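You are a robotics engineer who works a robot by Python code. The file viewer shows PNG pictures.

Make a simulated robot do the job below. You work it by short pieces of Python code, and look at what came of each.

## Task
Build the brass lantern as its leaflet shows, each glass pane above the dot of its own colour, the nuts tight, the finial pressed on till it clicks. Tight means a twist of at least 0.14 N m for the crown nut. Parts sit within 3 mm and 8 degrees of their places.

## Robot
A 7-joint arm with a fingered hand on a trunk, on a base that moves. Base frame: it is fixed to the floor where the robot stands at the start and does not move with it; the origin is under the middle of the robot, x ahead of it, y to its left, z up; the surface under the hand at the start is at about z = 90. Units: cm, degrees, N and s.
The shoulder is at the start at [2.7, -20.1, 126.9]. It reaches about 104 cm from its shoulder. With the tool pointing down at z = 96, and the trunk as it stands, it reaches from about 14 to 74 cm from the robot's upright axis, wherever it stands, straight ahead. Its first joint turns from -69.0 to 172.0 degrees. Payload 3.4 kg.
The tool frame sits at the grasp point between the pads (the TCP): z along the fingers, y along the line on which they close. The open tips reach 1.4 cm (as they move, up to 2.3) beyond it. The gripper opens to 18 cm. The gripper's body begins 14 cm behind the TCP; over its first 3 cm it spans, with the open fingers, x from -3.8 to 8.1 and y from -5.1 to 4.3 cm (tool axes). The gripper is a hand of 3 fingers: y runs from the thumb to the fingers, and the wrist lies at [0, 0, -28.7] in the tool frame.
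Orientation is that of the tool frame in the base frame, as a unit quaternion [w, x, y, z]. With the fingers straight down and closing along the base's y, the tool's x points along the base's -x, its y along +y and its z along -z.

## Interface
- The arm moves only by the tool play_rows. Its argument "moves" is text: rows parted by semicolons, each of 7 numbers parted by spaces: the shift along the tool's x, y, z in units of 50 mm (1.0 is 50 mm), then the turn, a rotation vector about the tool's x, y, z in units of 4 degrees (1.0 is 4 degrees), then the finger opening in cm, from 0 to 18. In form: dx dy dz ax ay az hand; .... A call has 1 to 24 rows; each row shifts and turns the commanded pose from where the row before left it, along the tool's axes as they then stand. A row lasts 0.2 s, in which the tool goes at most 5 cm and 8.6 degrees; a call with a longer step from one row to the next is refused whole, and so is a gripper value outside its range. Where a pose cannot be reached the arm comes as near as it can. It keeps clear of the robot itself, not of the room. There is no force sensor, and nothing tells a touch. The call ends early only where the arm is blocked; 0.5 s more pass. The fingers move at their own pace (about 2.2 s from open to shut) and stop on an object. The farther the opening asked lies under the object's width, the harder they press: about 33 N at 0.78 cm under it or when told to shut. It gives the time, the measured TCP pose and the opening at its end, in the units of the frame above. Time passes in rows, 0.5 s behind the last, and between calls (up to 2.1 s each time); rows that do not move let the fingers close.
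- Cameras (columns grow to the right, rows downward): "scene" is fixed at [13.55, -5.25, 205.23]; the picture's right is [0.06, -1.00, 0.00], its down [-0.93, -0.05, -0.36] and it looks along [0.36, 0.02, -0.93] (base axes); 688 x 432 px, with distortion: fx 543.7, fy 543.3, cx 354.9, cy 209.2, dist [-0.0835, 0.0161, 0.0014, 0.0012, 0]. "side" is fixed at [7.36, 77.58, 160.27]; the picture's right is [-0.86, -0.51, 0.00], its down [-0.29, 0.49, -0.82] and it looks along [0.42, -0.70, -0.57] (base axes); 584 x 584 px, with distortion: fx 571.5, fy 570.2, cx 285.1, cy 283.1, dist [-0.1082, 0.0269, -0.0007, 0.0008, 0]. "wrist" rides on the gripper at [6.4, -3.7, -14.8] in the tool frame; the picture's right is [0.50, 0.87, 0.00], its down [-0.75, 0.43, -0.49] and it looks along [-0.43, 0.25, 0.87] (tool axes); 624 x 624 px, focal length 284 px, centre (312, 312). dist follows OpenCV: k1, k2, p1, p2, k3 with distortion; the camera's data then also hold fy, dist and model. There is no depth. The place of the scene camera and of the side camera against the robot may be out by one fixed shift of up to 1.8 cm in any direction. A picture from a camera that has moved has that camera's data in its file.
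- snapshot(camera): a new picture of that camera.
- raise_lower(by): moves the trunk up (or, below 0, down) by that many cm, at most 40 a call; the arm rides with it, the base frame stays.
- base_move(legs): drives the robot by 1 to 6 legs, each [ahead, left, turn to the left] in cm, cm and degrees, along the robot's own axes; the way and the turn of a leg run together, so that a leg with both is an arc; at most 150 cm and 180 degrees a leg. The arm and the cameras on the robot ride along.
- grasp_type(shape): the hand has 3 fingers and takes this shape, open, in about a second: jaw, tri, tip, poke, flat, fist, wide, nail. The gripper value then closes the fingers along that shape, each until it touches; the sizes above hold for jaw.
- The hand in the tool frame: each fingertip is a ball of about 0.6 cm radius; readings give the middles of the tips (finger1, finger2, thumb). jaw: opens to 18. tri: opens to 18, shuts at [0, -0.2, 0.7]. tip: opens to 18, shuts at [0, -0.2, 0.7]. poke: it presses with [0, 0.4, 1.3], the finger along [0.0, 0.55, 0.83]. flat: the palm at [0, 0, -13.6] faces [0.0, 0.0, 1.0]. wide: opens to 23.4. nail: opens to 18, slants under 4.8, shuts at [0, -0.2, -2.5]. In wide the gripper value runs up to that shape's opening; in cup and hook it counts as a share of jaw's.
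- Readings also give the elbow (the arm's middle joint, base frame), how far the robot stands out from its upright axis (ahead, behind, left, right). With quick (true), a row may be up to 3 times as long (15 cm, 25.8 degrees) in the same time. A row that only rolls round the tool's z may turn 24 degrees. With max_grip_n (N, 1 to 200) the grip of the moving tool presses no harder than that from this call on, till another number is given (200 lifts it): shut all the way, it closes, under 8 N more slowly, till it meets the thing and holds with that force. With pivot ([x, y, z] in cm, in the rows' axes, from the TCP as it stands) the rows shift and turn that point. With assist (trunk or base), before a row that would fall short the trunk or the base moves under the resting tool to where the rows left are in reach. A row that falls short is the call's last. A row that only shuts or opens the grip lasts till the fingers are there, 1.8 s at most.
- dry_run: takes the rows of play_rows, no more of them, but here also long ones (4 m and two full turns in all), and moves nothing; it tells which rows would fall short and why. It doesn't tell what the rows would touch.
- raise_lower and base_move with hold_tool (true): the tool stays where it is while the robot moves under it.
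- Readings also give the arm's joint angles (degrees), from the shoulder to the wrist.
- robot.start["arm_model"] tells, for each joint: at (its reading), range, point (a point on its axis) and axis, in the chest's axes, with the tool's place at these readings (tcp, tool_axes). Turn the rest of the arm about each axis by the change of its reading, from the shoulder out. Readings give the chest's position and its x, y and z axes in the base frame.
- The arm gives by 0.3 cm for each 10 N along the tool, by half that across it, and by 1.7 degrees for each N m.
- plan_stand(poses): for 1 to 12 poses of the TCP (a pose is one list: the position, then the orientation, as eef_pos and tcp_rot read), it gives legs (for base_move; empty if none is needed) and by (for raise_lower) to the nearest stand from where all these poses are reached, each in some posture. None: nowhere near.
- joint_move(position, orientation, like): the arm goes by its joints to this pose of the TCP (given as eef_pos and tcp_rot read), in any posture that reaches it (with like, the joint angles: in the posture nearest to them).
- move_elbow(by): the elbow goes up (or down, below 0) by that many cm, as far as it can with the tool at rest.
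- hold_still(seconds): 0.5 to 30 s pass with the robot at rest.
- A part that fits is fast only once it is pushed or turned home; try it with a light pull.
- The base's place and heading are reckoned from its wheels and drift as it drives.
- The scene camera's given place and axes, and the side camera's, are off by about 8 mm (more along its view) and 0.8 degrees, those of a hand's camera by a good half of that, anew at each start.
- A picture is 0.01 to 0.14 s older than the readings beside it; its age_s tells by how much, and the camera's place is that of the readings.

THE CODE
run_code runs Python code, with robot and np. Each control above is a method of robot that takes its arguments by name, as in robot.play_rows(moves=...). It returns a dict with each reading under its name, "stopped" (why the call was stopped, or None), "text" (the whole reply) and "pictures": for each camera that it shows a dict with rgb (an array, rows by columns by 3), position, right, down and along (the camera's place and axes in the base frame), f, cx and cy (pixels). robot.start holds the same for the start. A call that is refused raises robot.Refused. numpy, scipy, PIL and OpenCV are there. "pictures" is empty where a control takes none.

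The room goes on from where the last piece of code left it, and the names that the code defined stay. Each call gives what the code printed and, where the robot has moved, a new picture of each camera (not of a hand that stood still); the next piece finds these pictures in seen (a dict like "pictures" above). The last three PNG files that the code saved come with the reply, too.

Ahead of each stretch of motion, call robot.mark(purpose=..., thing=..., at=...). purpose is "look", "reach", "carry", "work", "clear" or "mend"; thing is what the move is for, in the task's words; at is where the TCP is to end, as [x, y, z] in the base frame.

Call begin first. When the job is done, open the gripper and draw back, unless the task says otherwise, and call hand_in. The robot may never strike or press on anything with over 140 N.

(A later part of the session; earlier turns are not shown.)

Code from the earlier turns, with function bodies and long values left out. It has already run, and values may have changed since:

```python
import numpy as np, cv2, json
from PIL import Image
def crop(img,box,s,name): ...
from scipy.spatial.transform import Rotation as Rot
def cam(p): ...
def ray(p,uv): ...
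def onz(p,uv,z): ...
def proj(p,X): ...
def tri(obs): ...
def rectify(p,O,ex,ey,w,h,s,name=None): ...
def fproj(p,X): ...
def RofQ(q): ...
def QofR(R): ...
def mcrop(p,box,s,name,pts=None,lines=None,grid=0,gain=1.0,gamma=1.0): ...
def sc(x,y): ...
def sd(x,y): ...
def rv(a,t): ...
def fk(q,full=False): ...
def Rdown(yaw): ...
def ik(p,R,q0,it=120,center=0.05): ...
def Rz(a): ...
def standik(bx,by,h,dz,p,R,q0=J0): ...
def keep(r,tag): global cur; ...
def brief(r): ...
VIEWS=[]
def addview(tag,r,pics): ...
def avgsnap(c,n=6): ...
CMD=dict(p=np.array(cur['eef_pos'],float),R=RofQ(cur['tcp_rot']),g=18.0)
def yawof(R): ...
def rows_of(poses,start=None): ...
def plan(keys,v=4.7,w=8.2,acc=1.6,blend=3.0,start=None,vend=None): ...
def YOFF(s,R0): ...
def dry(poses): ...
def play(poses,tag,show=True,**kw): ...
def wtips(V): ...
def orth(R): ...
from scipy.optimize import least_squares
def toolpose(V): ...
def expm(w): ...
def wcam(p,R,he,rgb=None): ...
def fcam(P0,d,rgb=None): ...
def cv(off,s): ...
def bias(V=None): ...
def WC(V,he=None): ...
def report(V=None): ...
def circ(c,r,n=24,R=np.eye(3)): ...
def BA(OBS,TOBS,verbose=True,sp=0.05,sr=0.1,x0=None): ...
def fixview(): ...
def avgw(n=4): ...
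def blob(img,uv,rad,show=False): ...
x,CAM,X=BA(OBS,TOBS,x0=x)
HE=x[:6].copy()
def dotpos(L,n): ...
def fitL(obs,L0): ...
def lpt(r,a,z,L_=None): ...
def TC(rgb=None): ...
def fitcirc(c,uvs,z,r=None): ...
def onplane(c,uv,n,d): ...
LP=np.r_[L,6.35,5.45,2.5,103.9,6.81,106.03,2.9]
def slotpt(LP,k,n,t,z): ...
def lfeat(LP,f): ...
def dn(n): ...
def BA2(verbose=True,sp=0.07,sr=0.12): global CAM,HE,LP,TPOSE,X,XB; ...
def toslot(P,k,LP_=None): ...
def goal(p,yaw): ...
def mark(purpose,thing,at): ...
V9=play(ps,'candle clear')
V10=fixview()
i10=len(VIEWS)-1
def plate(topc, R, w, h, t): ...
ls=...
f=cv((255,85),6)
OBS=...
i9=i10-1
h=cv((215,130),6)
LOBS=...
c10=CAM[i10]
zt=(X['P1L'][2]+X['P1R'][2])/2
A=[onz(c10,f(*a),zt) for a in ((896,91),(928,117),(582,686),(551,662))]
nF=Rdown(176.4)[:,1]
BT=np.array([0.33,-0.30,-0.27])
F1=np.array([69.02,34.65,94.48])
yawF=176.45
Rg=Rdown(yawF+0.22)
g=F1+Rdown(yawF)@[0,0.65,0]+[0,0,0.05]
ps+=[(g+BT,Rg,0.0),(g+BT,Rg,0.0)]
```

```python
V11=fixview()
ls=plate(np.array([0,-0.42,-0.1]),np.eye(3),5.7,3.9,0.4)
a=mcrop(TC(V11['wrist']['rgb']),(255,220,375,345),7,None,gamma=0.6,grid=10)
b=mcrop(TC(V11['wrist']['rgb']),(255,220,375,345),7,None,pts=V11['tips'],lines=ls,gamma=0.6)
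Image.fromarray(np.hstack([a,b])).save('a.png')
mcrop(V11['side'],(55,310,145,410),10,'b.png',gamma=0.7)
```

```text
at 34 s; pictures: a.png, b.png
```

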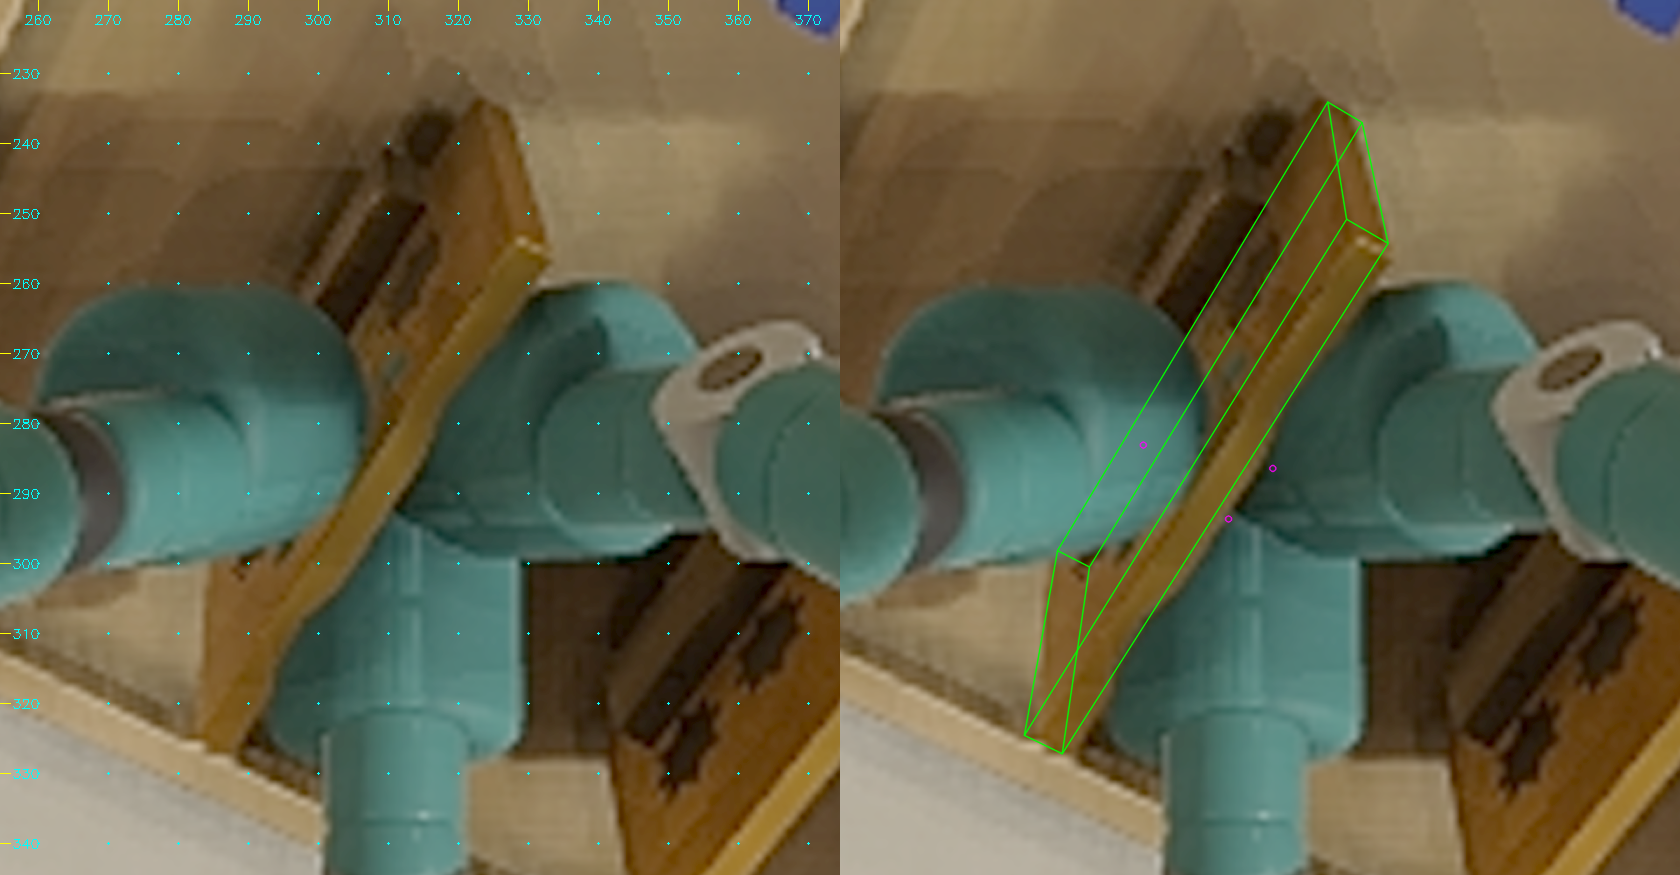

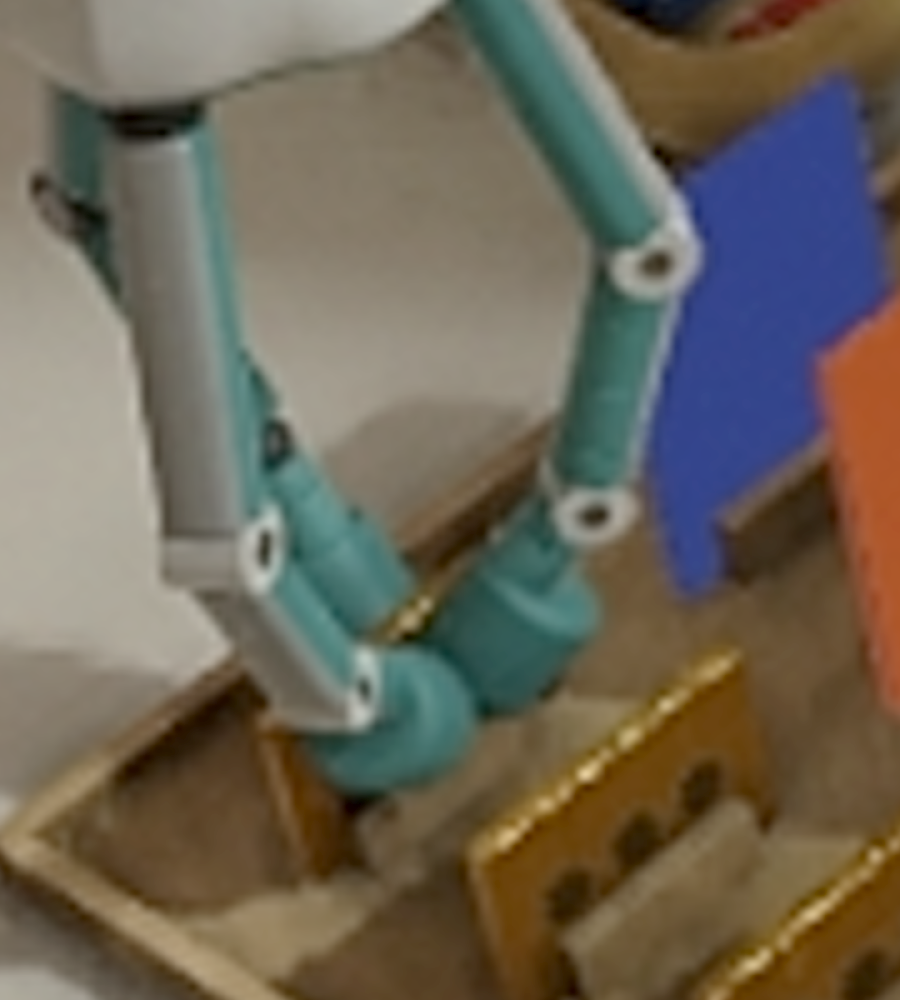

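```python
BL_=np.array([0.38,-0.31,-0.35])   # commanded minus true, at the lantern
NS=(LP[6]+LP[7])/2
def slotyaw(k,inside=True):
    y=LP[3]+60*k+(180 if inside else 0)
    return float((y+5)%360-5)
def slotgoal(k,zb,inside=True,off=(0,-0.42,3.85)):
    # TCP so that the plate's bottom middle (off, tool frame) is on the slot's middle at height zb
    y=slotyaw(k,inside);R=Rdown(y)
    return slotpt(LP,k,NS,0,zb)-R@np.array(off),y
k=0
g,y=slotgoal(k,106.8)
mark('carry','brass panel',slotgoal(k,LP[2])[0])
P0=CMD['p']+[0.2,0,0];y0=CMD['yaw']
ps=plan([(P0+[0,0,0.3],y0,0.0,1.0),(P0+[0,0,2.5],y0,0.0,1.5),(P0+[0,0,12.5],y0,0.0),(np.r_[g[0]+0.5,-24,113]+BL_,y-2,0.0),(g+[0,0,2.0]+BL_,y,0.0),(g+BL_,y,0.0)],blend=2.5)
dry(ps)
V12=play(ps,'F1 over slot0');report()
```

```text
23 rows; dry: every row is in reach
fingertips at the last pose, as now bent (base frame): [[59.6, -42.5, 110.1], [59.4, -41.8, 110.0], [60.5, -41.8, 110.1]]
F1 over slot0 t 39.5 pos [59.67, -41.98, 110.78] err [-0.304  0.309  0.48 ] rot err [ 0.12 -0.23  0.12] gap 0.51 j [82.3, 82.8, -71.3, 57.7, -96.9, 98.2, -34.3] chest [3.19, 17.97, 135.26]
 cam-derived [ 59.62 -41.98 110.65] cmd-meas [ 0.35 -0.31 -0.35] rot [-0.16  0.11 -0.16] yaw -159.85 eef-cam [0.05 0.   0.13] tips [[0.39, 0.16, 0.6], [-0.21, 0.22, 0.72], [0.03, -0.88, 0.47]]
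at 39 s; pictures: scene, wrist, side
```

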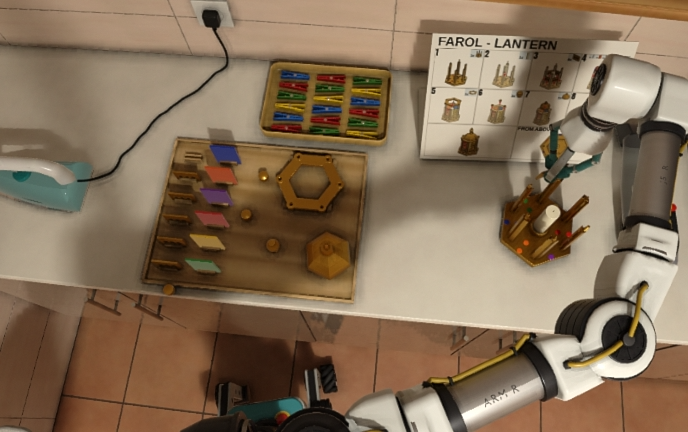

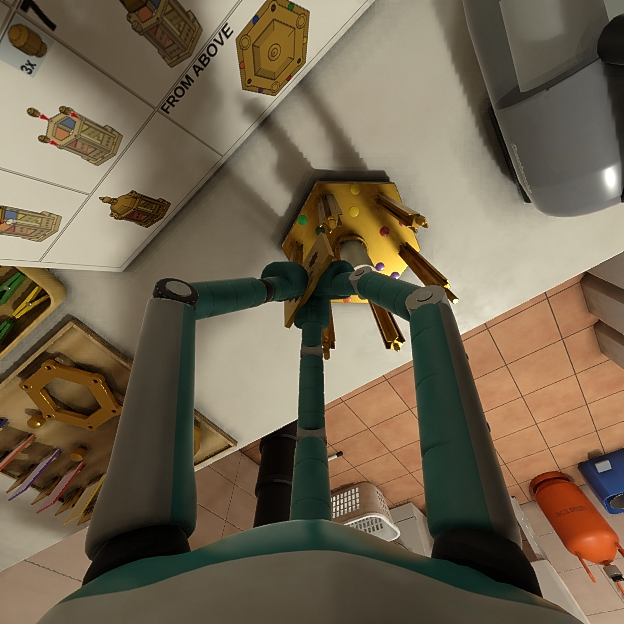

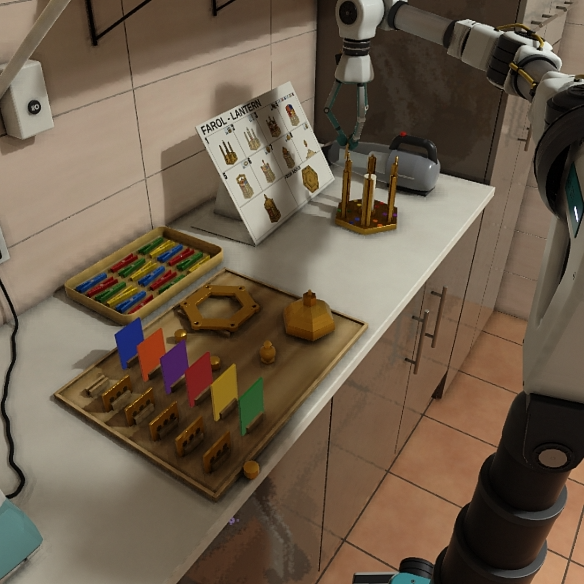

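```python
V12=fixview();i12=len(VIEWS)-1;c12=WC(V12)
def lantlines(LP,ks=range(6)):
    ls=[]
    for k in ks:
        for s in (-1,1):
            ls.append([slotpt(LP,k,LP[6],s*LP[8],LP[9]),slotpt(LP,k,LP[6],s*2.89,LP[9]),slotpt(LP,k,LP[7],s*2.89,LP[9]),slotpt(LP,k,LP[7],s*LP[8],LP[9])])
    return ls
def lantdots(LP): return [lfeat(LP,(t,k)) for t in('di','do') for k in range(6)]+[lfeat(LP,('st',k)) for k in (0,2,4)]
mcrop(c12,(275,170,470,365),7.5,'a.png',pts=lantdots(LP),lines=lantlines(LP),gamma=0.75,grid=10)
ls=plate(np.array([0,-0.42,-0.05]),np.eye(3),5.7,3.9,0.4)
a=mcrop(TC(V12['wrist']['rgb']),(270,220,350,340),10,None,gamma=0.6,grid=10)
b=mcrop(TC(V12['wrist']['rgb']),(270,220,350,340),10,None,lines=ls,gamma=0.6)
Image.fromarray(np.hstack([a,b])).save('b.png')
```

```text
at 39 s; pictures: a.png, b.png
```

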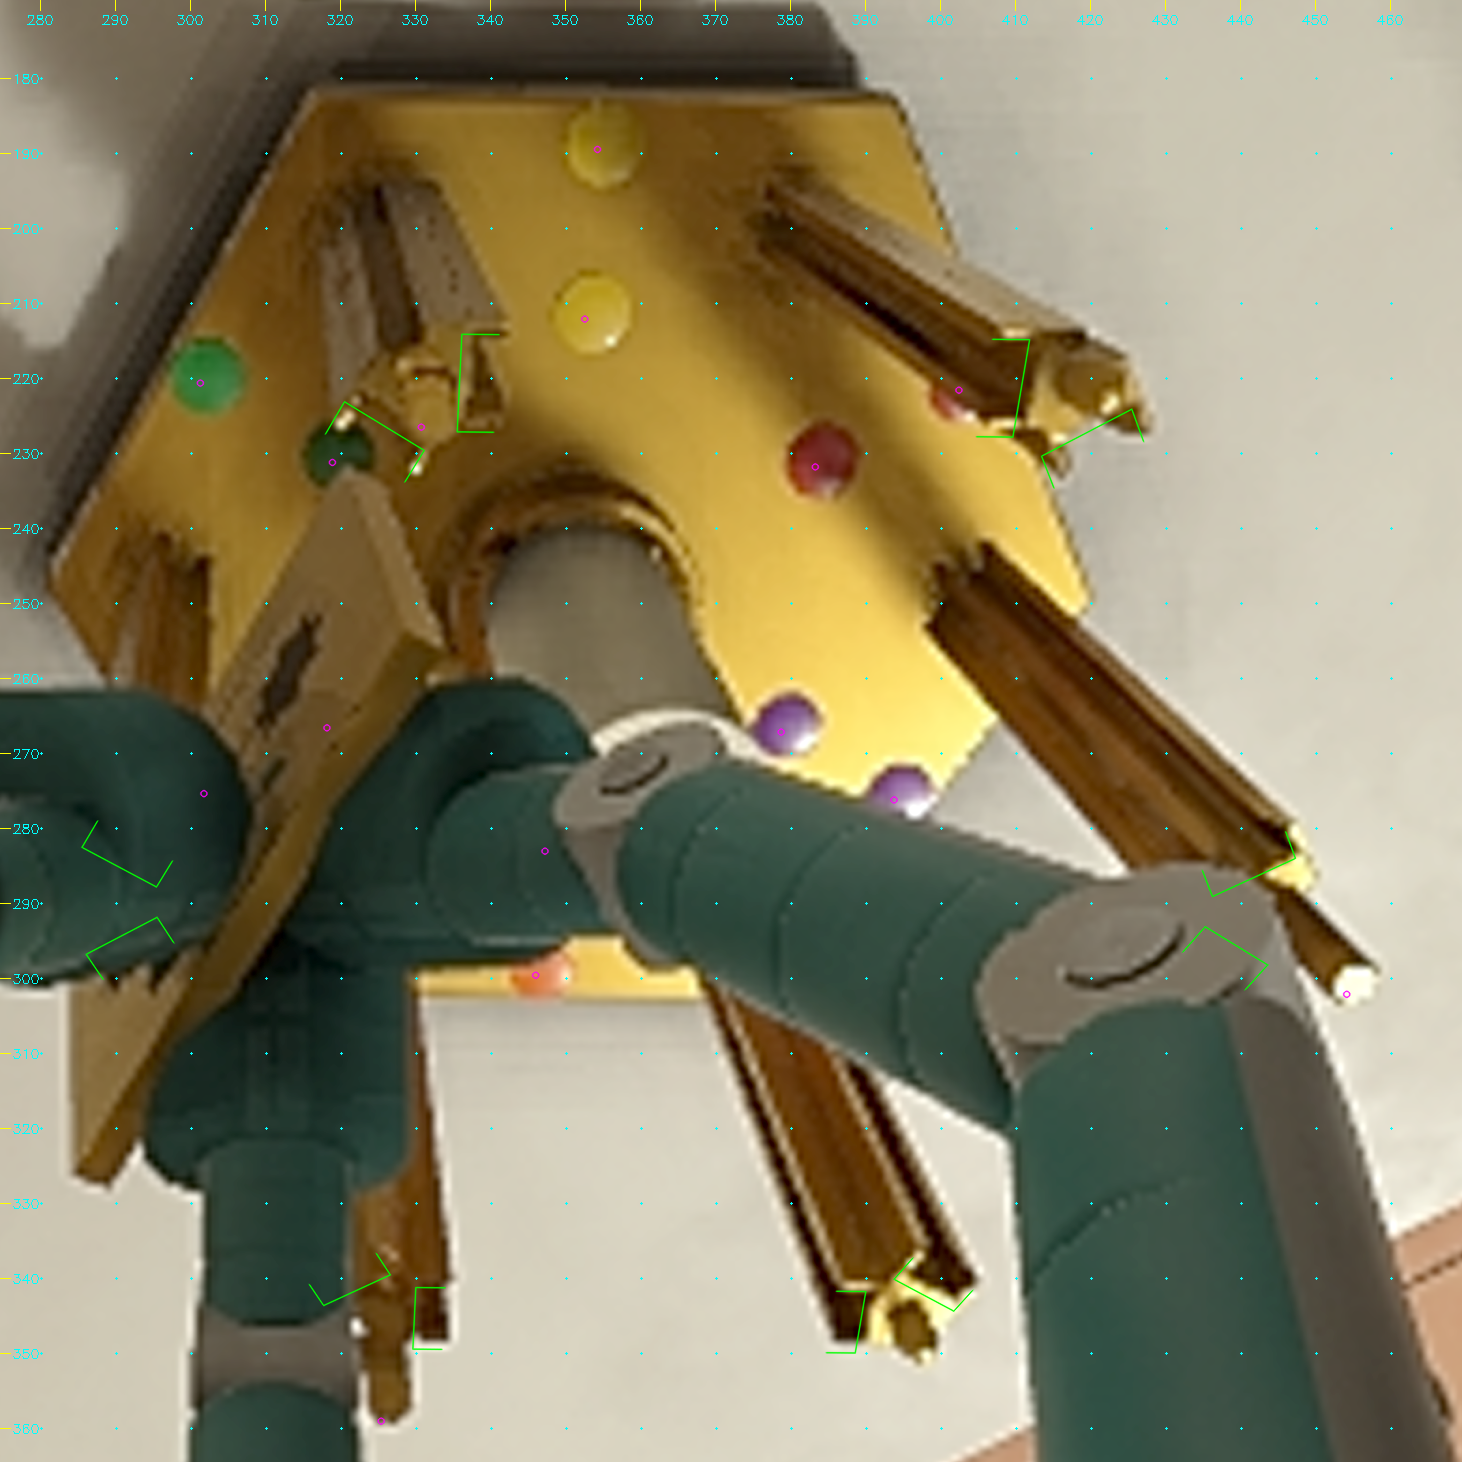

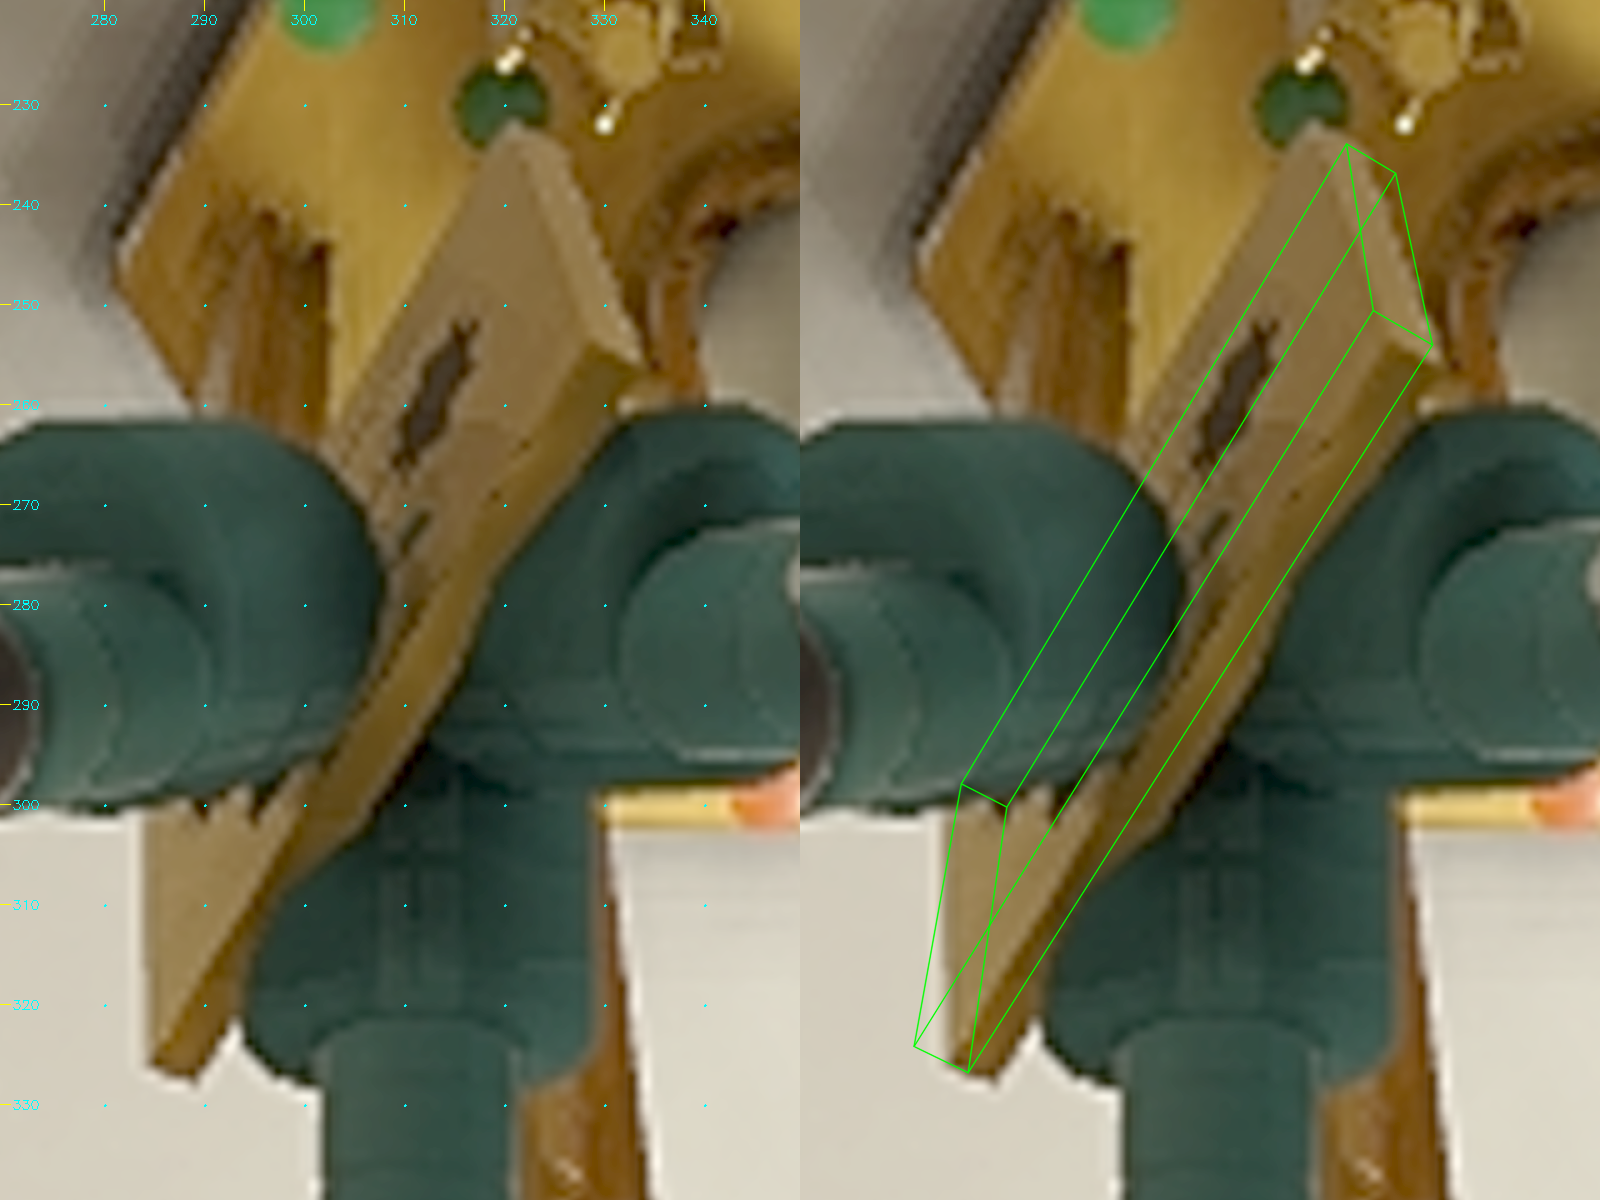

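```python
PW,PT=5.68,0.39
def ppose(x): return np.array(x[:3]),expm(x[3:6])
def pcorner(x,h,n):
    # n: 'T'/'B', x sign, y sign
    c,R=ppose(x);return c+R@np.array([n[1]*PW/2,n[2]*PT/2,0 if n[0]=='T' else h])
def fitplate(h,pts,lines=(),x0=None,prior=(0.3,0.4,0.12,8,2.5,3)):
    c=TC();x0=np.array([0,-0.4,-0.08,0,0,0.]) if x0 is None else np.array(x0)
    def res(x):
        r=[(fproj(c,pcorner(x,h,n))[0]-uv)/0.4 for n,uv in pts]
        for a,b,uv in lines:
            A,B=fproj(c,np.array([pcorner(x,h,a),pcorner(x,h,b)]));d=(B-A)/np.linalg.norm(B-A);r.append([((np.array(uv)-A)@[-d[1],d[0]])/0.3])
        return np.r_[np.concatenate(r),(x-x0)/prior]
    s=least_squares(res,x0);sd_=np.sqrt(np.diag(np.linalg.inv(s.jac.T@s.jac)))
    print('plate',s.x.round(2),'+-',sd_.round(2),'res',s.fun[:-6].round(1));return s.x
f=cv((270,220),10)
xp=fitplate(3.95,[(('T',1,-1),f(592,340)),(('T',1,1),f(645,365)),(('T',-1,-1),f(149,1066)),(('T',-1,1),f(197,1088)),(('B',1,-1),f(513,121)),(('B',1,1),f(561,147))],
  [(('T',-1,-1),('B',-1,-1),f(141,820)),(('B',1,-1),('B',-1,-1),f(330,422))])
f=cv((255,220),7)
xp0=fitplate(3.95,[(('T',1,-1),f(520,235)),(('T',1,1),f(552,260)),(('T',-1,-1),f(198,738)),(('T',-1,1),f(232,757)),(('B',1,-1),f(478,98)),(('B',1,1),f(512,117))],
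  [(('T',-1,-1),('B',-1,-1),f(204,580))])
f=cv((275,170),7.5)
LOBS+=[(i12,ft,f(*xy),sg) for ft,xy,sg in [(('do',5),(603,144),0.35),(('di',5),(592,312),0.35),(('do',0),(207,375),0.35),(('di',4),(822,461),0.35),(('di',3),(788,724),0.35),(('st',4),(1355,984),0.5),(('st',0),(428,417),0.7),(('fo',2,1),(832,1342),0.6),(('fo',2,-1),(449,1341),0.6),(('fo',5,1),(507,328),0.7)]]
BA2(False);print(HE,LP.round(2));c12=CAM[i12];p,R=TPOSE[i12]
print('cmd-fit',V12['cmd']['p']-p,np.degrees(Rot.from_matrix(V12['cmd']['R']@R.T).as_rotvec()))
for n in (('B',1,0),('B',-1,0),('T',1,0),('T',-1,0)): print(n,toslot(p+R@pcorner(xp,3.95,n),0))
ls=plate(*ppose(xp),PW,3.95,PT)
mcrop(TC(V12['wrist']['rgb']),(270,220,350,340),10,'a.png',lines=ls,gamma=0.6);
```

```text
plate [-0.04 -0.23 -0.09  6.8   1.37 -1.11] +- [0.02 0.02 0.06 0.29 0.33 0.21] res [-0.3 -0.4  0.9  0.7 -0.9 -0.1  0.3 -0.5 -0.9 -0.4 -0.8 -0.4  0.1  1.6]
plate [-0.08 -0.27 -0.    3.71  0.81  0.24] +- [0.02 0.02 0.06 0.33 0.34 0.21] res [-1.   0.4  1.8 -0.5 -1.1  0.6 -0.1 -0.4 -0.2 -0.1 -0.5  0.  -0.8]
[ 0.155 -0.124 -1.161  0.271  0.465 -0.319] [ 54.48 -43.88  91.89  19.98   4.49   6.92   6.37   5.39   2.51 104.
   6.81 106.1    2.9 ]
cmd-fit [ 0.352 -0.373 -0.4  ] [-0.226  0.113 -0.127]
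('B', 1, 0) [[  6.269  -2.787 106.936]]
('B', -1, 0) [[  6.154   2.89  106.811]]
('T', 1, 0) [[  5.787  -2.71  110.856]]
('T', -1, 0) [[  5.673   2.967 110.731]]
at 39 s; pictures: a.png
```

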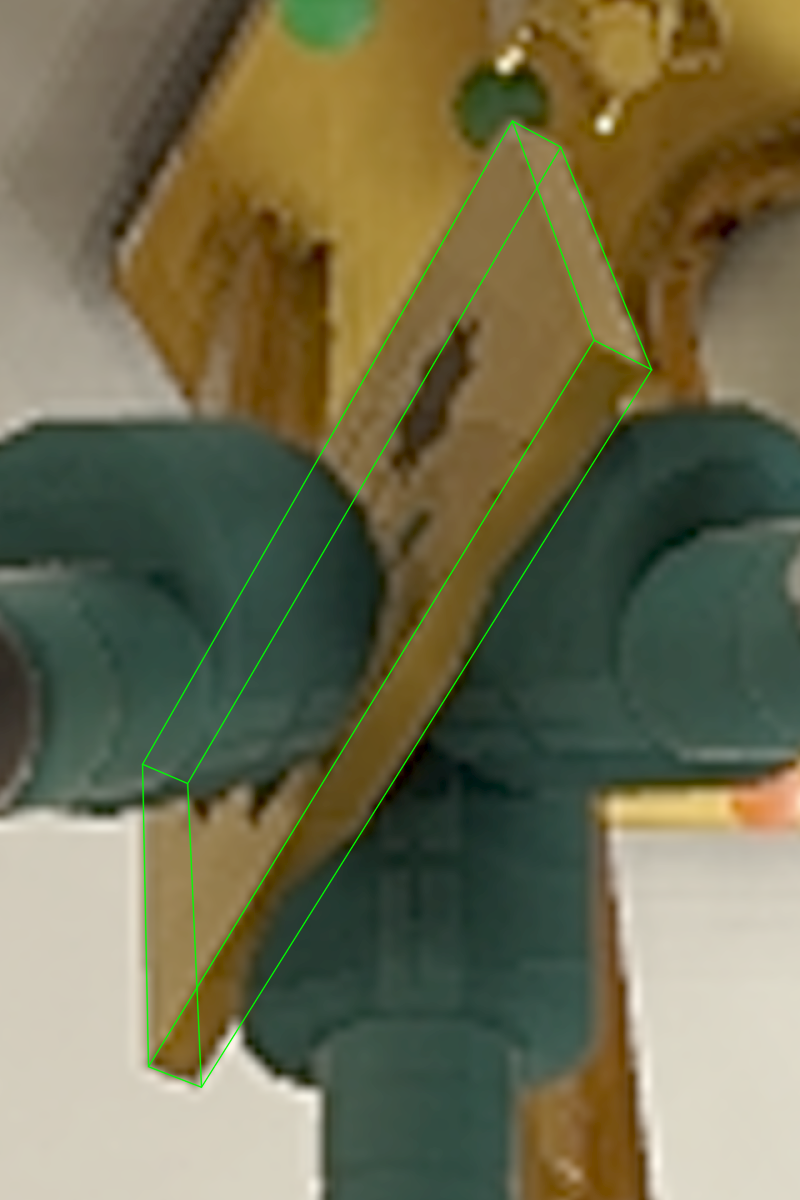

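```python
f=cv((255,220),7)
pts11=[(('T',1,-1),f(520,235)),(('T',1,1),f(552,260)),(('T',-1,-1),f(198,738)),(('T',-1,1),f(232,757)),(('B',1,-1),f(478,98)),(('B',1,1),f(512,117))];ln11=[(('T',-1,-1),('B',-1,-1),f(204,580))]
f=cv((270,220),10)
pts12=[(('T',1,-1),f(592,340)),(('T',1,1),f(645,365)),(('T',-1,-1),f(149,1066)),(('T',-1,1),f(197,1088)),(('B',1,-1),f(513,121)),(('B',1,1),f(561,147))];ln12=[(('T',-1,-1),('B',-1,-1),f(141,820)),(('B',1,-1),('B',-1,-1),f(330,422))]
for PW in (5.62,5.68):
  for h in (3.8,4.0,4.2):
    print(PW,h);fitplate(h,pts11,ln11);fitplate(h,pts12,ln12)
PW=5.68
# height of the brass panel from two close views at the candle
for i,uv in ((2,cv((0,0),3.4)(401,489)),(2,cv((0,0),3.4)(652,456)),(2,cv((0,0),3.4)(163,522)),(1,cv((100,0),5)(343,703)),(1,cv((100,0),5)(600,670))):
    for nm in ('F2L','F3L','F4L'):
        P=onplane(CAM[i],uv,nF,X[nm]@nF+0.195)
        if 89.5<P[2]<91.5: print(i,nm,P,X[nm],X[nm][2]-P[2])
```

```text
5.62 3.8
plate [-0.01 -0.33 -0.16  4.05  1.08  0.15] +- [0.02 0.02 0.06 0.34 0.34 0.21] res [-1.2  0.5  1.7 -0.4 -0.9  0.2  0.2 -0.8 -0.4  0.1 -0.4  0.3 -0.7]
plate [ 0.03 -0.28 -0.26  7.21  1.67 -1.22] +- [0.02 0.02 0.06 0.3  0.34 0.21] res [-0.5 -0.3  0.8  0.8 -0.7 -0.5  0.7 -0.9 -1.1 -0.2 -0.7 -0.1  0.4  1.7]
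5.62 4.0
plate [-0.03 -0.32 -0.12  3.52  0.52  0.36] +- [0.02 0.02 0.06 0.33 0.33 0.21] res [-1.   0.5  1.8 -0.3 -1.1  0.2 -0.  -0.6 -0.4 -0.  -0.7  0.2 -1. ]
plate [ 0.01 -0.27 -0.21  6.55  1.05 -0.97] +- [0.02 0.02 0.06 0.28 0.32 0.21] res [-0.3 -0.4  0.9  0.9 -1.  -0.4  0.4 -0.7 -1.  -0.2 -0.9 -0.2 -0.1  1.4]
5.62 4.2
plate [-0.04 -0.31 -0.08  3.04  0.    0.56] +- [0.02 0.02 0.06 0.31 0.32 0.21] res [-0.9  0.5  1.9 -0.3 -1.3  0.2 -0.3 -0.5 -0.4 -0.1 -0.8  0.1 -1.3]
plate [-0.01 -0.26 -0.16  5.93  0.49 -0.75] +- [0.02 0.02 0.06 0.27 0.31 0.21] res [-0.1 -0.5  1.   0.9 -1.2 -0.4  0.1 -0.5 -1.  -0.3 -1.  -0.2 -0.6  1.2]
5.68 3.8
plate [-0.07 -0.3  -0.05  4.12  1.21  0.08] +- [0.02 0.02 0.06 0.34 0.35 0.21] res [-1.1  0.5  1.7 -0.5 -0.9  0.5  0.1 -0.5 -0.2 -0.1 -0.3  0.1 -0.6]
plate [-0.02 -0.26 -0.14  7.32  1.82 -1.29] +- [0.02 0.02 0.06 0.3  0.34 0.21] res [-0.4 -0.4  0.8  0.7 -0.8 -0.2  0.5 -0.7 -0.9 -0.4 -0.7 -0.4  0.5  1.8]
5.68 4.0
plate [-0.08 -0.29  0.    3.59  0.64  0.3 ] +- [0.02 0.02 0.06 0.33 0.33 0.21] res [-0.9  0.4  1.8 -0.5 -1.1  0.6 -0.2 -0.4 -0.2 -0.2 -0.6 -0.  -0.9]
plate [-0.04 -0.24 -0.09  6.65  1.19 -1.04] +- [0.02 0.02 0.06 0.29 0.33 0.21] res [-0.2 -0.4  0.9  0.7 -1.  -0.1  0.2 -0.4 -0.9 -0.4 -0.8 -0.4  0.   1.5]
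5.68 4.2
plate [-0.1  -0.28  0.04  3.11  0.12  0.5 ] +- [0.02 0.02 0.06 0.32 0.32 0.21] res [-0.8  0.4  1.9 -0.5 -1.3  0.6 -0.4 -0.2 -0.3 -0.2 -0.8 -0.1 -1.3]
plate [-0.06 -0.23 -0.04  6.03  0.62 -0.81] +- [0.02 0.02 0.06 0.27 0.32 0.21] res [-0.  -0.5  1.   0.7 -1.2 -0.  -0.  -0.2 -0.9 -0.4 -1.  -0.4 -0.4  1.3]
2 F3L [58.653 38.093 90.765] [58.848 38.086 94.504] 3.7390491975182414
2 F4L [53.427 38.413 90.739] [53.621 38.394 94.496] 3.756523066616154
2 F2L [63.78  37.806 90.762] [63.974 37.78  94.543] 3.7814556032216444
1 F3L [58.651 38.056 90.697] [58.848 38.086 94.504] 3.806497889240049
1 F4L [53.424 38.367 90.522] [53.621 38.394 94.496] 3.9739581361929197
at 39 s; pictures: none, as the robot has not moved
```

```python
HF=3.9;HP=8.0
NS=(LP[6]+LP[7])/2
xp=fitplate(HF,pts12,ln12);xp[4]-=0.6
def toolfor(xp,h,k,zb,inside=True,dn_=0,dt_=0,frac=1.0):
    """tool pose that holds the plate upright in slot k with its bottom at zb"""
    Rp=Rdown(slotyaw(k,inside));c,Rh=ppose(xp)
    Rt=Rp@Rh.T
    return slotpt(LP,k,NS+dn_,dt_,zb+h)-Rt@c,Rt
def setbias(V,p,R):
    global BIASP,BIASR
    BIASP=V['cmd']['p']-p;BIASR=V['cmd']['R']@R.T
setbias(V12,*TPOSE[i12])
p,R=toolfor(xp,HF,0,104.55)
p1,_=toolfor(xp,HF,0,106.3)
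ps=plan([(p1+BIASP,BIASR@R,0.0),(p+BIASP,BIASR@R,0.0,1.0)],blend=0.5,w=5)
for q in ps: print(q[0])
V13=play(ps,'F1 at mouth',max_grip_n=10);report()
```

```text
plate [-0.03 -0.25 -0.11  6.98  1.5  -1.16] +- [0.02 0.02 0.06 0.29 0.33 0.21] res [-0.3 -0.4  0.9  0.7 -0.9 -0.1  0.4 -0.5 -0.9 -0.4 -0.7 -0.4  0.2  1.7]
[ 59.996 -42.299 110.214]
[ 60.043 -42.321 110.03 ]
[ 60.095 -42.346 109.823]
[ 60.121 -42.358 109.52 ]
[ 60.122 -42.358 108.667]
[ 60.122 -42.358 107.967]
F1 at mouth t 41.3 pos [59.82, -42.05, 108.26] err [-0.302  0.308  0.293] rot err [-0.13 -0.06 -0.16] gap 0.46 j [82.2, 76.6, -72.6, 49.9, -101.8, 102.1, -35.0] chest [3.24, 18.0, 135.26]
 cam-derived [ 59.7  -42.12 108.27] cmd-meas [ 0.43 -0.24 -0.31] rot [ 0.19 -0.06  0.03] yaw -161.33 eef-cam [ 0.12  0.07 -0.01] tips [[0.49, 0.18, 0.72], [-0.3, 0.15, 0.79], [0.04, -1.02, 0.6]]
at 41 s; pictures: scene, wrist, side
```

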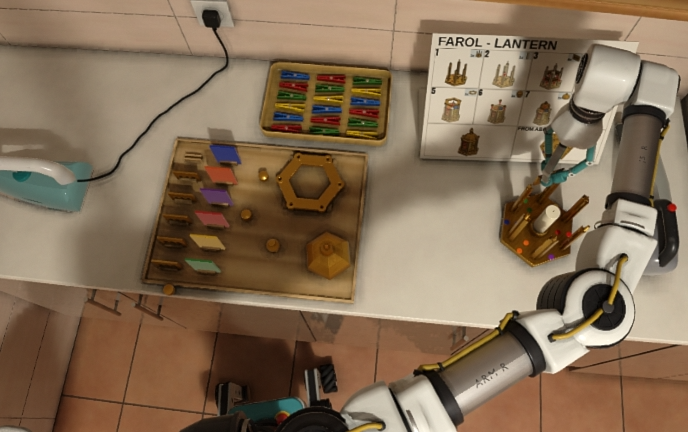

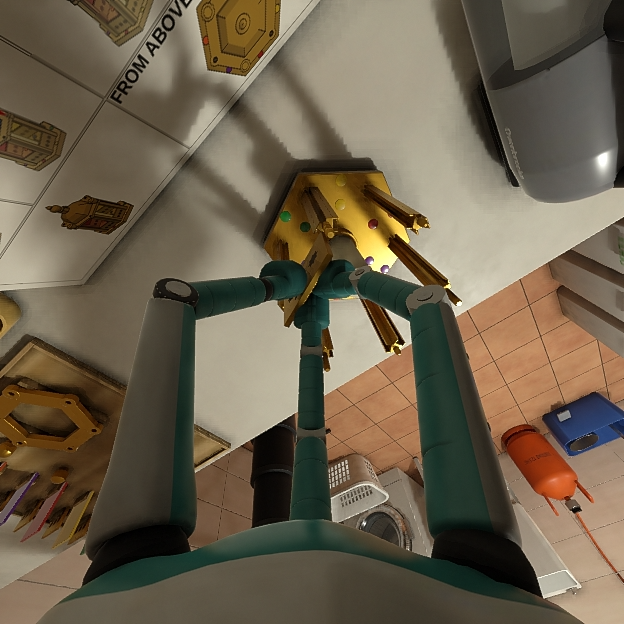

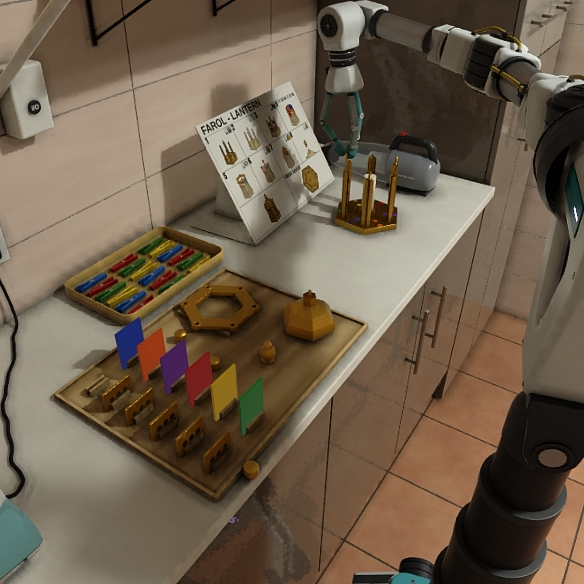

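```python
from scipy.ndimage import map_coordinates, binary_dilation
def prep(rgb):
    im=np.asarray(rgb).astype(np.float32)
    R_,G_,B_=im[...,0],im[...,1],im[...,2]
    teal=(G_>R_*1.12+2)&(B_>R_*1.05+1)&(B_>0.72*G_)&(B_<1.2*G_)
    teal=cv2.morphologyEx(teal.astype(np.uint8),cv2.MORPH_OPEN,np.ones((3,3),np.uint8))>0
    return np.sqrt(im+4)*16,teal
def samp(im,uv):
    return np.stack([map_coordinates(im[...,k],[uv[...,1],uv[...,0]],order=3,prefilter=False,mode='nearest') for k in range(im.shape[2])],-1)
def edgesearch(im,uv,nr,rng):
    s=np.arange(-rng-0.75,rng+0.76,0.25)
    tn=np.c_[-nr[:,1],nr[:,0]]
    prof=sum(samp(im,uv[:,None]+s[None,:,None]*nr[:,None]+o*tn[:,None]) for o in (-0.6,0,0.6))/3
    g=np.linalg.norm(prof[:,4:]-prof[:,:-4],axis=2);sc_=s[2:-2]
    gw=g*np.exp(-0.5*(sc_/(rng*1.1))**2)
    pk=np.zeros_like(g,bool);pk[:,1:-1]=(g[:,1:-1]>=g[:,:-2])&(g[:,1:-1]>g[:,2:])
    j=np.argmax(np.where(pk,gw,0),1);ok=pk[np.arange(len(j)),j];j=np.clip(j,1,g.shape[1]-2);i=np.arange(len(j))
    a,b,c=g[i,j-1],g[i,j],g[i,j+1];d=sc_[j]+0.25*0.5*(a-c)/np.minimum(a-2*b+c,-1e-6)
    return d,np.where(ok,b,0)
def edgefit(rgb,model,x0,prior,rngs=(3,2,1.3,1.0),gmin=7,xs=None,maskteal=True,sig=0.5):
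    """model(x)->(uv, uv of a point a little further along the edge)"""
    im,teal=prep(rgb);teal=binary_dilation(teal,iterations=2)
    x=np.array(x0 if xs is None else xs,float);x0=np.array(x0,float)
    for rng in rngs:
        uv,uv2=model(x);t=uv2-uv;t/=np.linalg.norm(t,axis=1)[:,None]+1e-9;nr=np.c_[-t[:,1],t[:,0]]
        d,g=edgesearch(im,uv,nr,rng)
        ij=np.clip(uv.round().astype(int),0,[im.shape[1]-1,im.shape[0]-1])
        ok=(g>gmin)&(uv>3).all(1)&(uv[:,0]<im.shape[1]-4)&(uv[:,1]<im.shape[0]-4)
        if maskteal: ok&=~teal[ij[:,1],ij[:,0]]
        tg=uv+d[:,None]*nr;w=np.clip(g/25,0.3,1)[ok]
        def res(x):
            e=((model(x)[0]-tg)*nr).sum(1)[ok]/sig
            e=np.sign(e)*np.sqrt(np.log1p(e*e))
            return np.r_[e*w,(x-x0)/prior]
        s=least_squares(res,x,max_nfev=20);x=s.x
    e=((model(x)[0]-tg)*nr).sum(1)[ok]
    return x,dict(n=int(ok.sum()),of=len(ok),med=float(np.median(np.abs(e))) if ok.any() else 9,tg=tg[ok],e=e,sd=np.sqrt(np.diag(np.linalg.inv(s.jac.T@s.jac))))
def seg(a,b,n,m=0.08):
    t=np.linspace(m,1-m,n)[:,None];a=np.array(a,float);b=np.array(b,float);return a+(b-a)*t,a+(b-a)*(t+0.01)
def cirs(c,r,n):
    t=np.arange(n)*2*np.pi/n;f=lambda t:np.array(c)+np.c_[r*np.cos(t),r*np.sin(t),0*t];return f(t),f(t+0.02)
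def occluded(C,P,LP,nfret=(),npane=()):
    """crude ray test against posts, candle and fitted panels"""
    out=np.zeros(len(P),bool);D=C-P
    def vcyl(cx,r,z0,z1):
        t=np.clip(((cx-P[:,:2])*D[:,:2]).sum(1)/np.maximum((D[:,:2]**2).sum(1),1e-9),np.clip((z0-P[:,2])/D[:,2],0,1),np.clip((z1-P[:,2])/D[:,2],0,1))
        return (np.linalg.norm(P[:,:2]+t[:,None]*D[:,:2]-cx,axis=1)<r)&(P[:,2]<z1)
    for k in range(6):
        out|=vcyl(slotpt(LP,k+0.5,6.55,0,0)[:2],0.95,LP[2],LP[9]+0.1)|vcyl(slotpt(LP,k+0.5,6.81,0,0)[:2],0.4,LP[9],LP[11] if k%2 else LP[9]+0.7)
    out|=vcyl(LP[:2],1.65,LP[2],101.9)
    for k in set(nfret)|set(npane):
        A=toslot(P,k,LP);B=toslot(C,k,LP)[0];top=LP[2]+(12 if k in npane else 4)
        for nn in (NS-0.3,NS+0.3):
            t=(nn-A[:,0])/(B[0]-A[:,0]+1e-9);Q=A+t[:,None]*(B-A);out|=(t>0)&(t<1)&(np.abs(Q[:,1])<3)&(Q[:,2]<top+0.2)
    return out
BAP=7.52
def lantedges(LP):
    S=[cirs(lfeat(LP,(t,k))+[0,0,0.0],0.6,20) for t in('di','do') for k in range(6)]
    for k in range(6):
        hw=BAP*np.tan(np.pi/6)
        S+=[seg(slotpt(LP,k,BAP,-hw,LP[2]),slotpt(LP,k,BAP,-0.8,LP[2]),6),seg(slotpt(LP,k,BAP,0.8,LP[2]),slotpt(LP,k,BAP,hw,LP[2]),6)]
    return np.vstack([s[0] for s in S]),np.vstack([s[1] for s in S])
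FRETS=[];PANES=[]
def handmask(uv,held=None):
    m=np.zeros((624,624),np.uint8)
    for poly in ([(0,624),(0,600),(85,555),(150,300),(155,277),(195,277),(258,266),(272,257),(310,257),(318,262),(345,256),(372,262),(412,283),(447,285),(500,520),(535,560),(624,600),(624,624),(430,535),(408,322),(366,302),(333,303),(333,330),(328,520),(292,520),(293,330),(290,303),(262,305),(200,320),(197,540)],): cv2.fillPoly(m,[np.array(poly)],1)
    if held is not None:
        cv2.fillConvexPoly(m,cv2.convexHull(np.round(held).astype(np.int32)),1);m=cv2.dilate(m,np.ones((5,5),np.uint8))
    ij=np.clip(uv.round().astype(int),0,623);return m[ij[:,1],ij[:,0]]>0
def cmdpose(V,bp=None):
    return V['cmd']['p']-(BL_ if bp is None else bp),V['cmd']['R']
def track_lantern(V,held=None,show=None,prior=(0.12,0.12,0.1,0.15,0.15,0.25),usemask=True,rngs=(3,2,1.3,1.0)):
    p0,R0=toolpose(V);p1,R1=cmdpose(V)
    if np.linalg.norm(p0-p1)<0.35: p0=(p0+p1)/2
    A,B=lantedges(LP);c=wcam(p0,R0,HE)
    keep_=~occluded(c['position'],A,LP,FRETS,PANES)
    # outline only where it is the far silhouette of the plate
    nb=240
    for k in range(6):
        if toslot(c['position'],k)[0,0]>BAP-0.5: keep_[nb+12*k:nb+12*k+12]=False
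    if usemask: keep_&=~handmask(fproj(c,A),held)
    A,B=A[keep_],B[keep_]
    def model(x):
        c=wcam(p0+x[:3],expm(x[3:])@R0,HE);return fproj(c,A),fproj(c,B)
    x,inf=edgefit(V['wrist']['rgb'],model,np.zeros(6),np.array(prior),rngs=rngs)
    p,R=p0+x[:3],expm(x[3:])@R0;V['fit']=(p,R)
    print('lantern: n',inf['n'],'/',inf['of'],'med %.2f'%inf['med'],'dx',x.round(2),'cmd-fit',(V['cmd']['p']-p).round(2),np.degrees(Rot.from_matrix(V['cmd']['R']@R.T).as_rotvec()).round(2))
    return p,R,inf
def plateedges(x,h):
    P=lambda *n:pcorner(x,h,n)
    nv=int(h*2.2)
    S=[seg(P('T',1,-1),P('T',0.3,-1),8),seg(P('T',-0.3,-1),P('T',-1,-1),8),seg(P('T',1,1),P('T',0.8,1),2,0.25),seg(P('T',-0.75,1),P('T',-1,1),3,0.2),
       seg(P('T',1,-1),P('T',1,1),3,0.3),seg(P('T',-1,-1),P('T',-1,1),3,0.3),seg(P('B',1,-1),P('B',1,1),3,0.3),
       seg(P('T',1,1),P('B',1,1),nv),seg(P('T',1,-1),P('B',1,-1),nv),seg(P('T',-1,-1),P('B',-1,-1),nv),seg(P('B',1,-1),P('B',-0.2,-1),12)]
    return np.vstack([s[0] for s in S]),np.vstack([s[1] for s in S])
def track_plate(V,h,x0,rngs=(2.5,1.5,1.0),prior=(0.2,0.3,0.08,5,1.5,2.5)):
    c=TC()
    def model(x):
        A,B=plateedges(x,h);return fproj(c,A),fproj(c,B)
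    x,inf=edgefit(V['wrist']['rgb'],model,x0,np.array(prior),rngs=rngs,gmin=4,sig=0.4)
    print('plate: n',inf['n'],'/',inf['of'],'med %.2f'%inf['med'],x.round(2),'+-',inf['sd'].round(2));return x,inf
def heldpts(x,h): return fproj(TC(),np.array([pcorner(x,h,(a,b,c)) for a in 'TB' for b in (-1,1) for c in (-1,1)]))
def showslot(V,xp,h,k,name='a.png'):
    p,R=V['fit'];c=wcam(p,R,HE,V['wrist']['rgb'])
    ls=[p+l@R.T for l in plate(*ppose(xp),PW,h,PT)]
    for n in (('B',1,0),('B',-1,0),('T',1,0),('T',-1,0)): q=toslot(p+R@pcorner(xp,h,n),k)[0];print(n,'n %.2f t %.2f z %.2f'%(q[0]-NS,q[1],q[2]))
    a=mcrop(c,(270,205,350,340),8,None,gamma=0.65)
    b=mcrop(c,(270,205,350,340),8,None,lines=ls+lantlines(LP,[k]),gamma=0.65)
    uv=fproj(c,[LP[0],LP[1],LP[2]+3])[0];x0=int(uv[0]-100);y0=int(uv[1]-100)
    d=mcrop(c,(x0,y0,x0+200,y0+200),5.4,None,pts=lantdots(LP),lines=lantlines(LP),gamma=0.75)
    Image.fromarray(np.hstack([a,b])).save(name);Image.fromarray(d).save('b.png')
V13=fixview()
x12,_=track_plate(V12,HF,xp);track_lantern(V12,heldpts(x12,HF))
x13,inf=track_plate(V13,HF,x12);track_lantern(V13,heldpts(x13,HF))
showslot(V13,x13,HF,0)
```

```text
plate: n 63 / 66 med 0.13 [-0.03 -0.26 -0.14  7.16  1.9  -1.32] +- [0.01 0.01 0.04 0.2  0.26 0.15]
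lantern: n 97 / 101 med 0.23 dx [-0.    0.09  0.01  0.05  0.03  0.25] cmd-fit [ 0.37 -0.4  -0.36] [-0.21  0.07 -0.41]
plate: n 62 / 66 med 0.13 [-0.01 -0.34 -0.14  6.11  2.42 -1.45] +- [0.02 0.01 0.04 0.19 0.27 0.15]
lantern: n 120 / 123 med 0.20 dx [ 0.09  0.07  0.03  0.01 -0.02  0.15] cmd-fit [ 0.31 -0.34 -0.36] [ 0.18 -0.04 -0.12]
('B', 1, 0) n 0.06 t -3.03 z 104.61
('B', -1, 0) n 0.02 t 2.65 z 104.43
('T', 1, 0) n 0.14 t -2.91 z 108.51
('T', -1, 0) n 0.10 t 2.77 z 108.33
at 41 s; pictures: a.png, b.png
```

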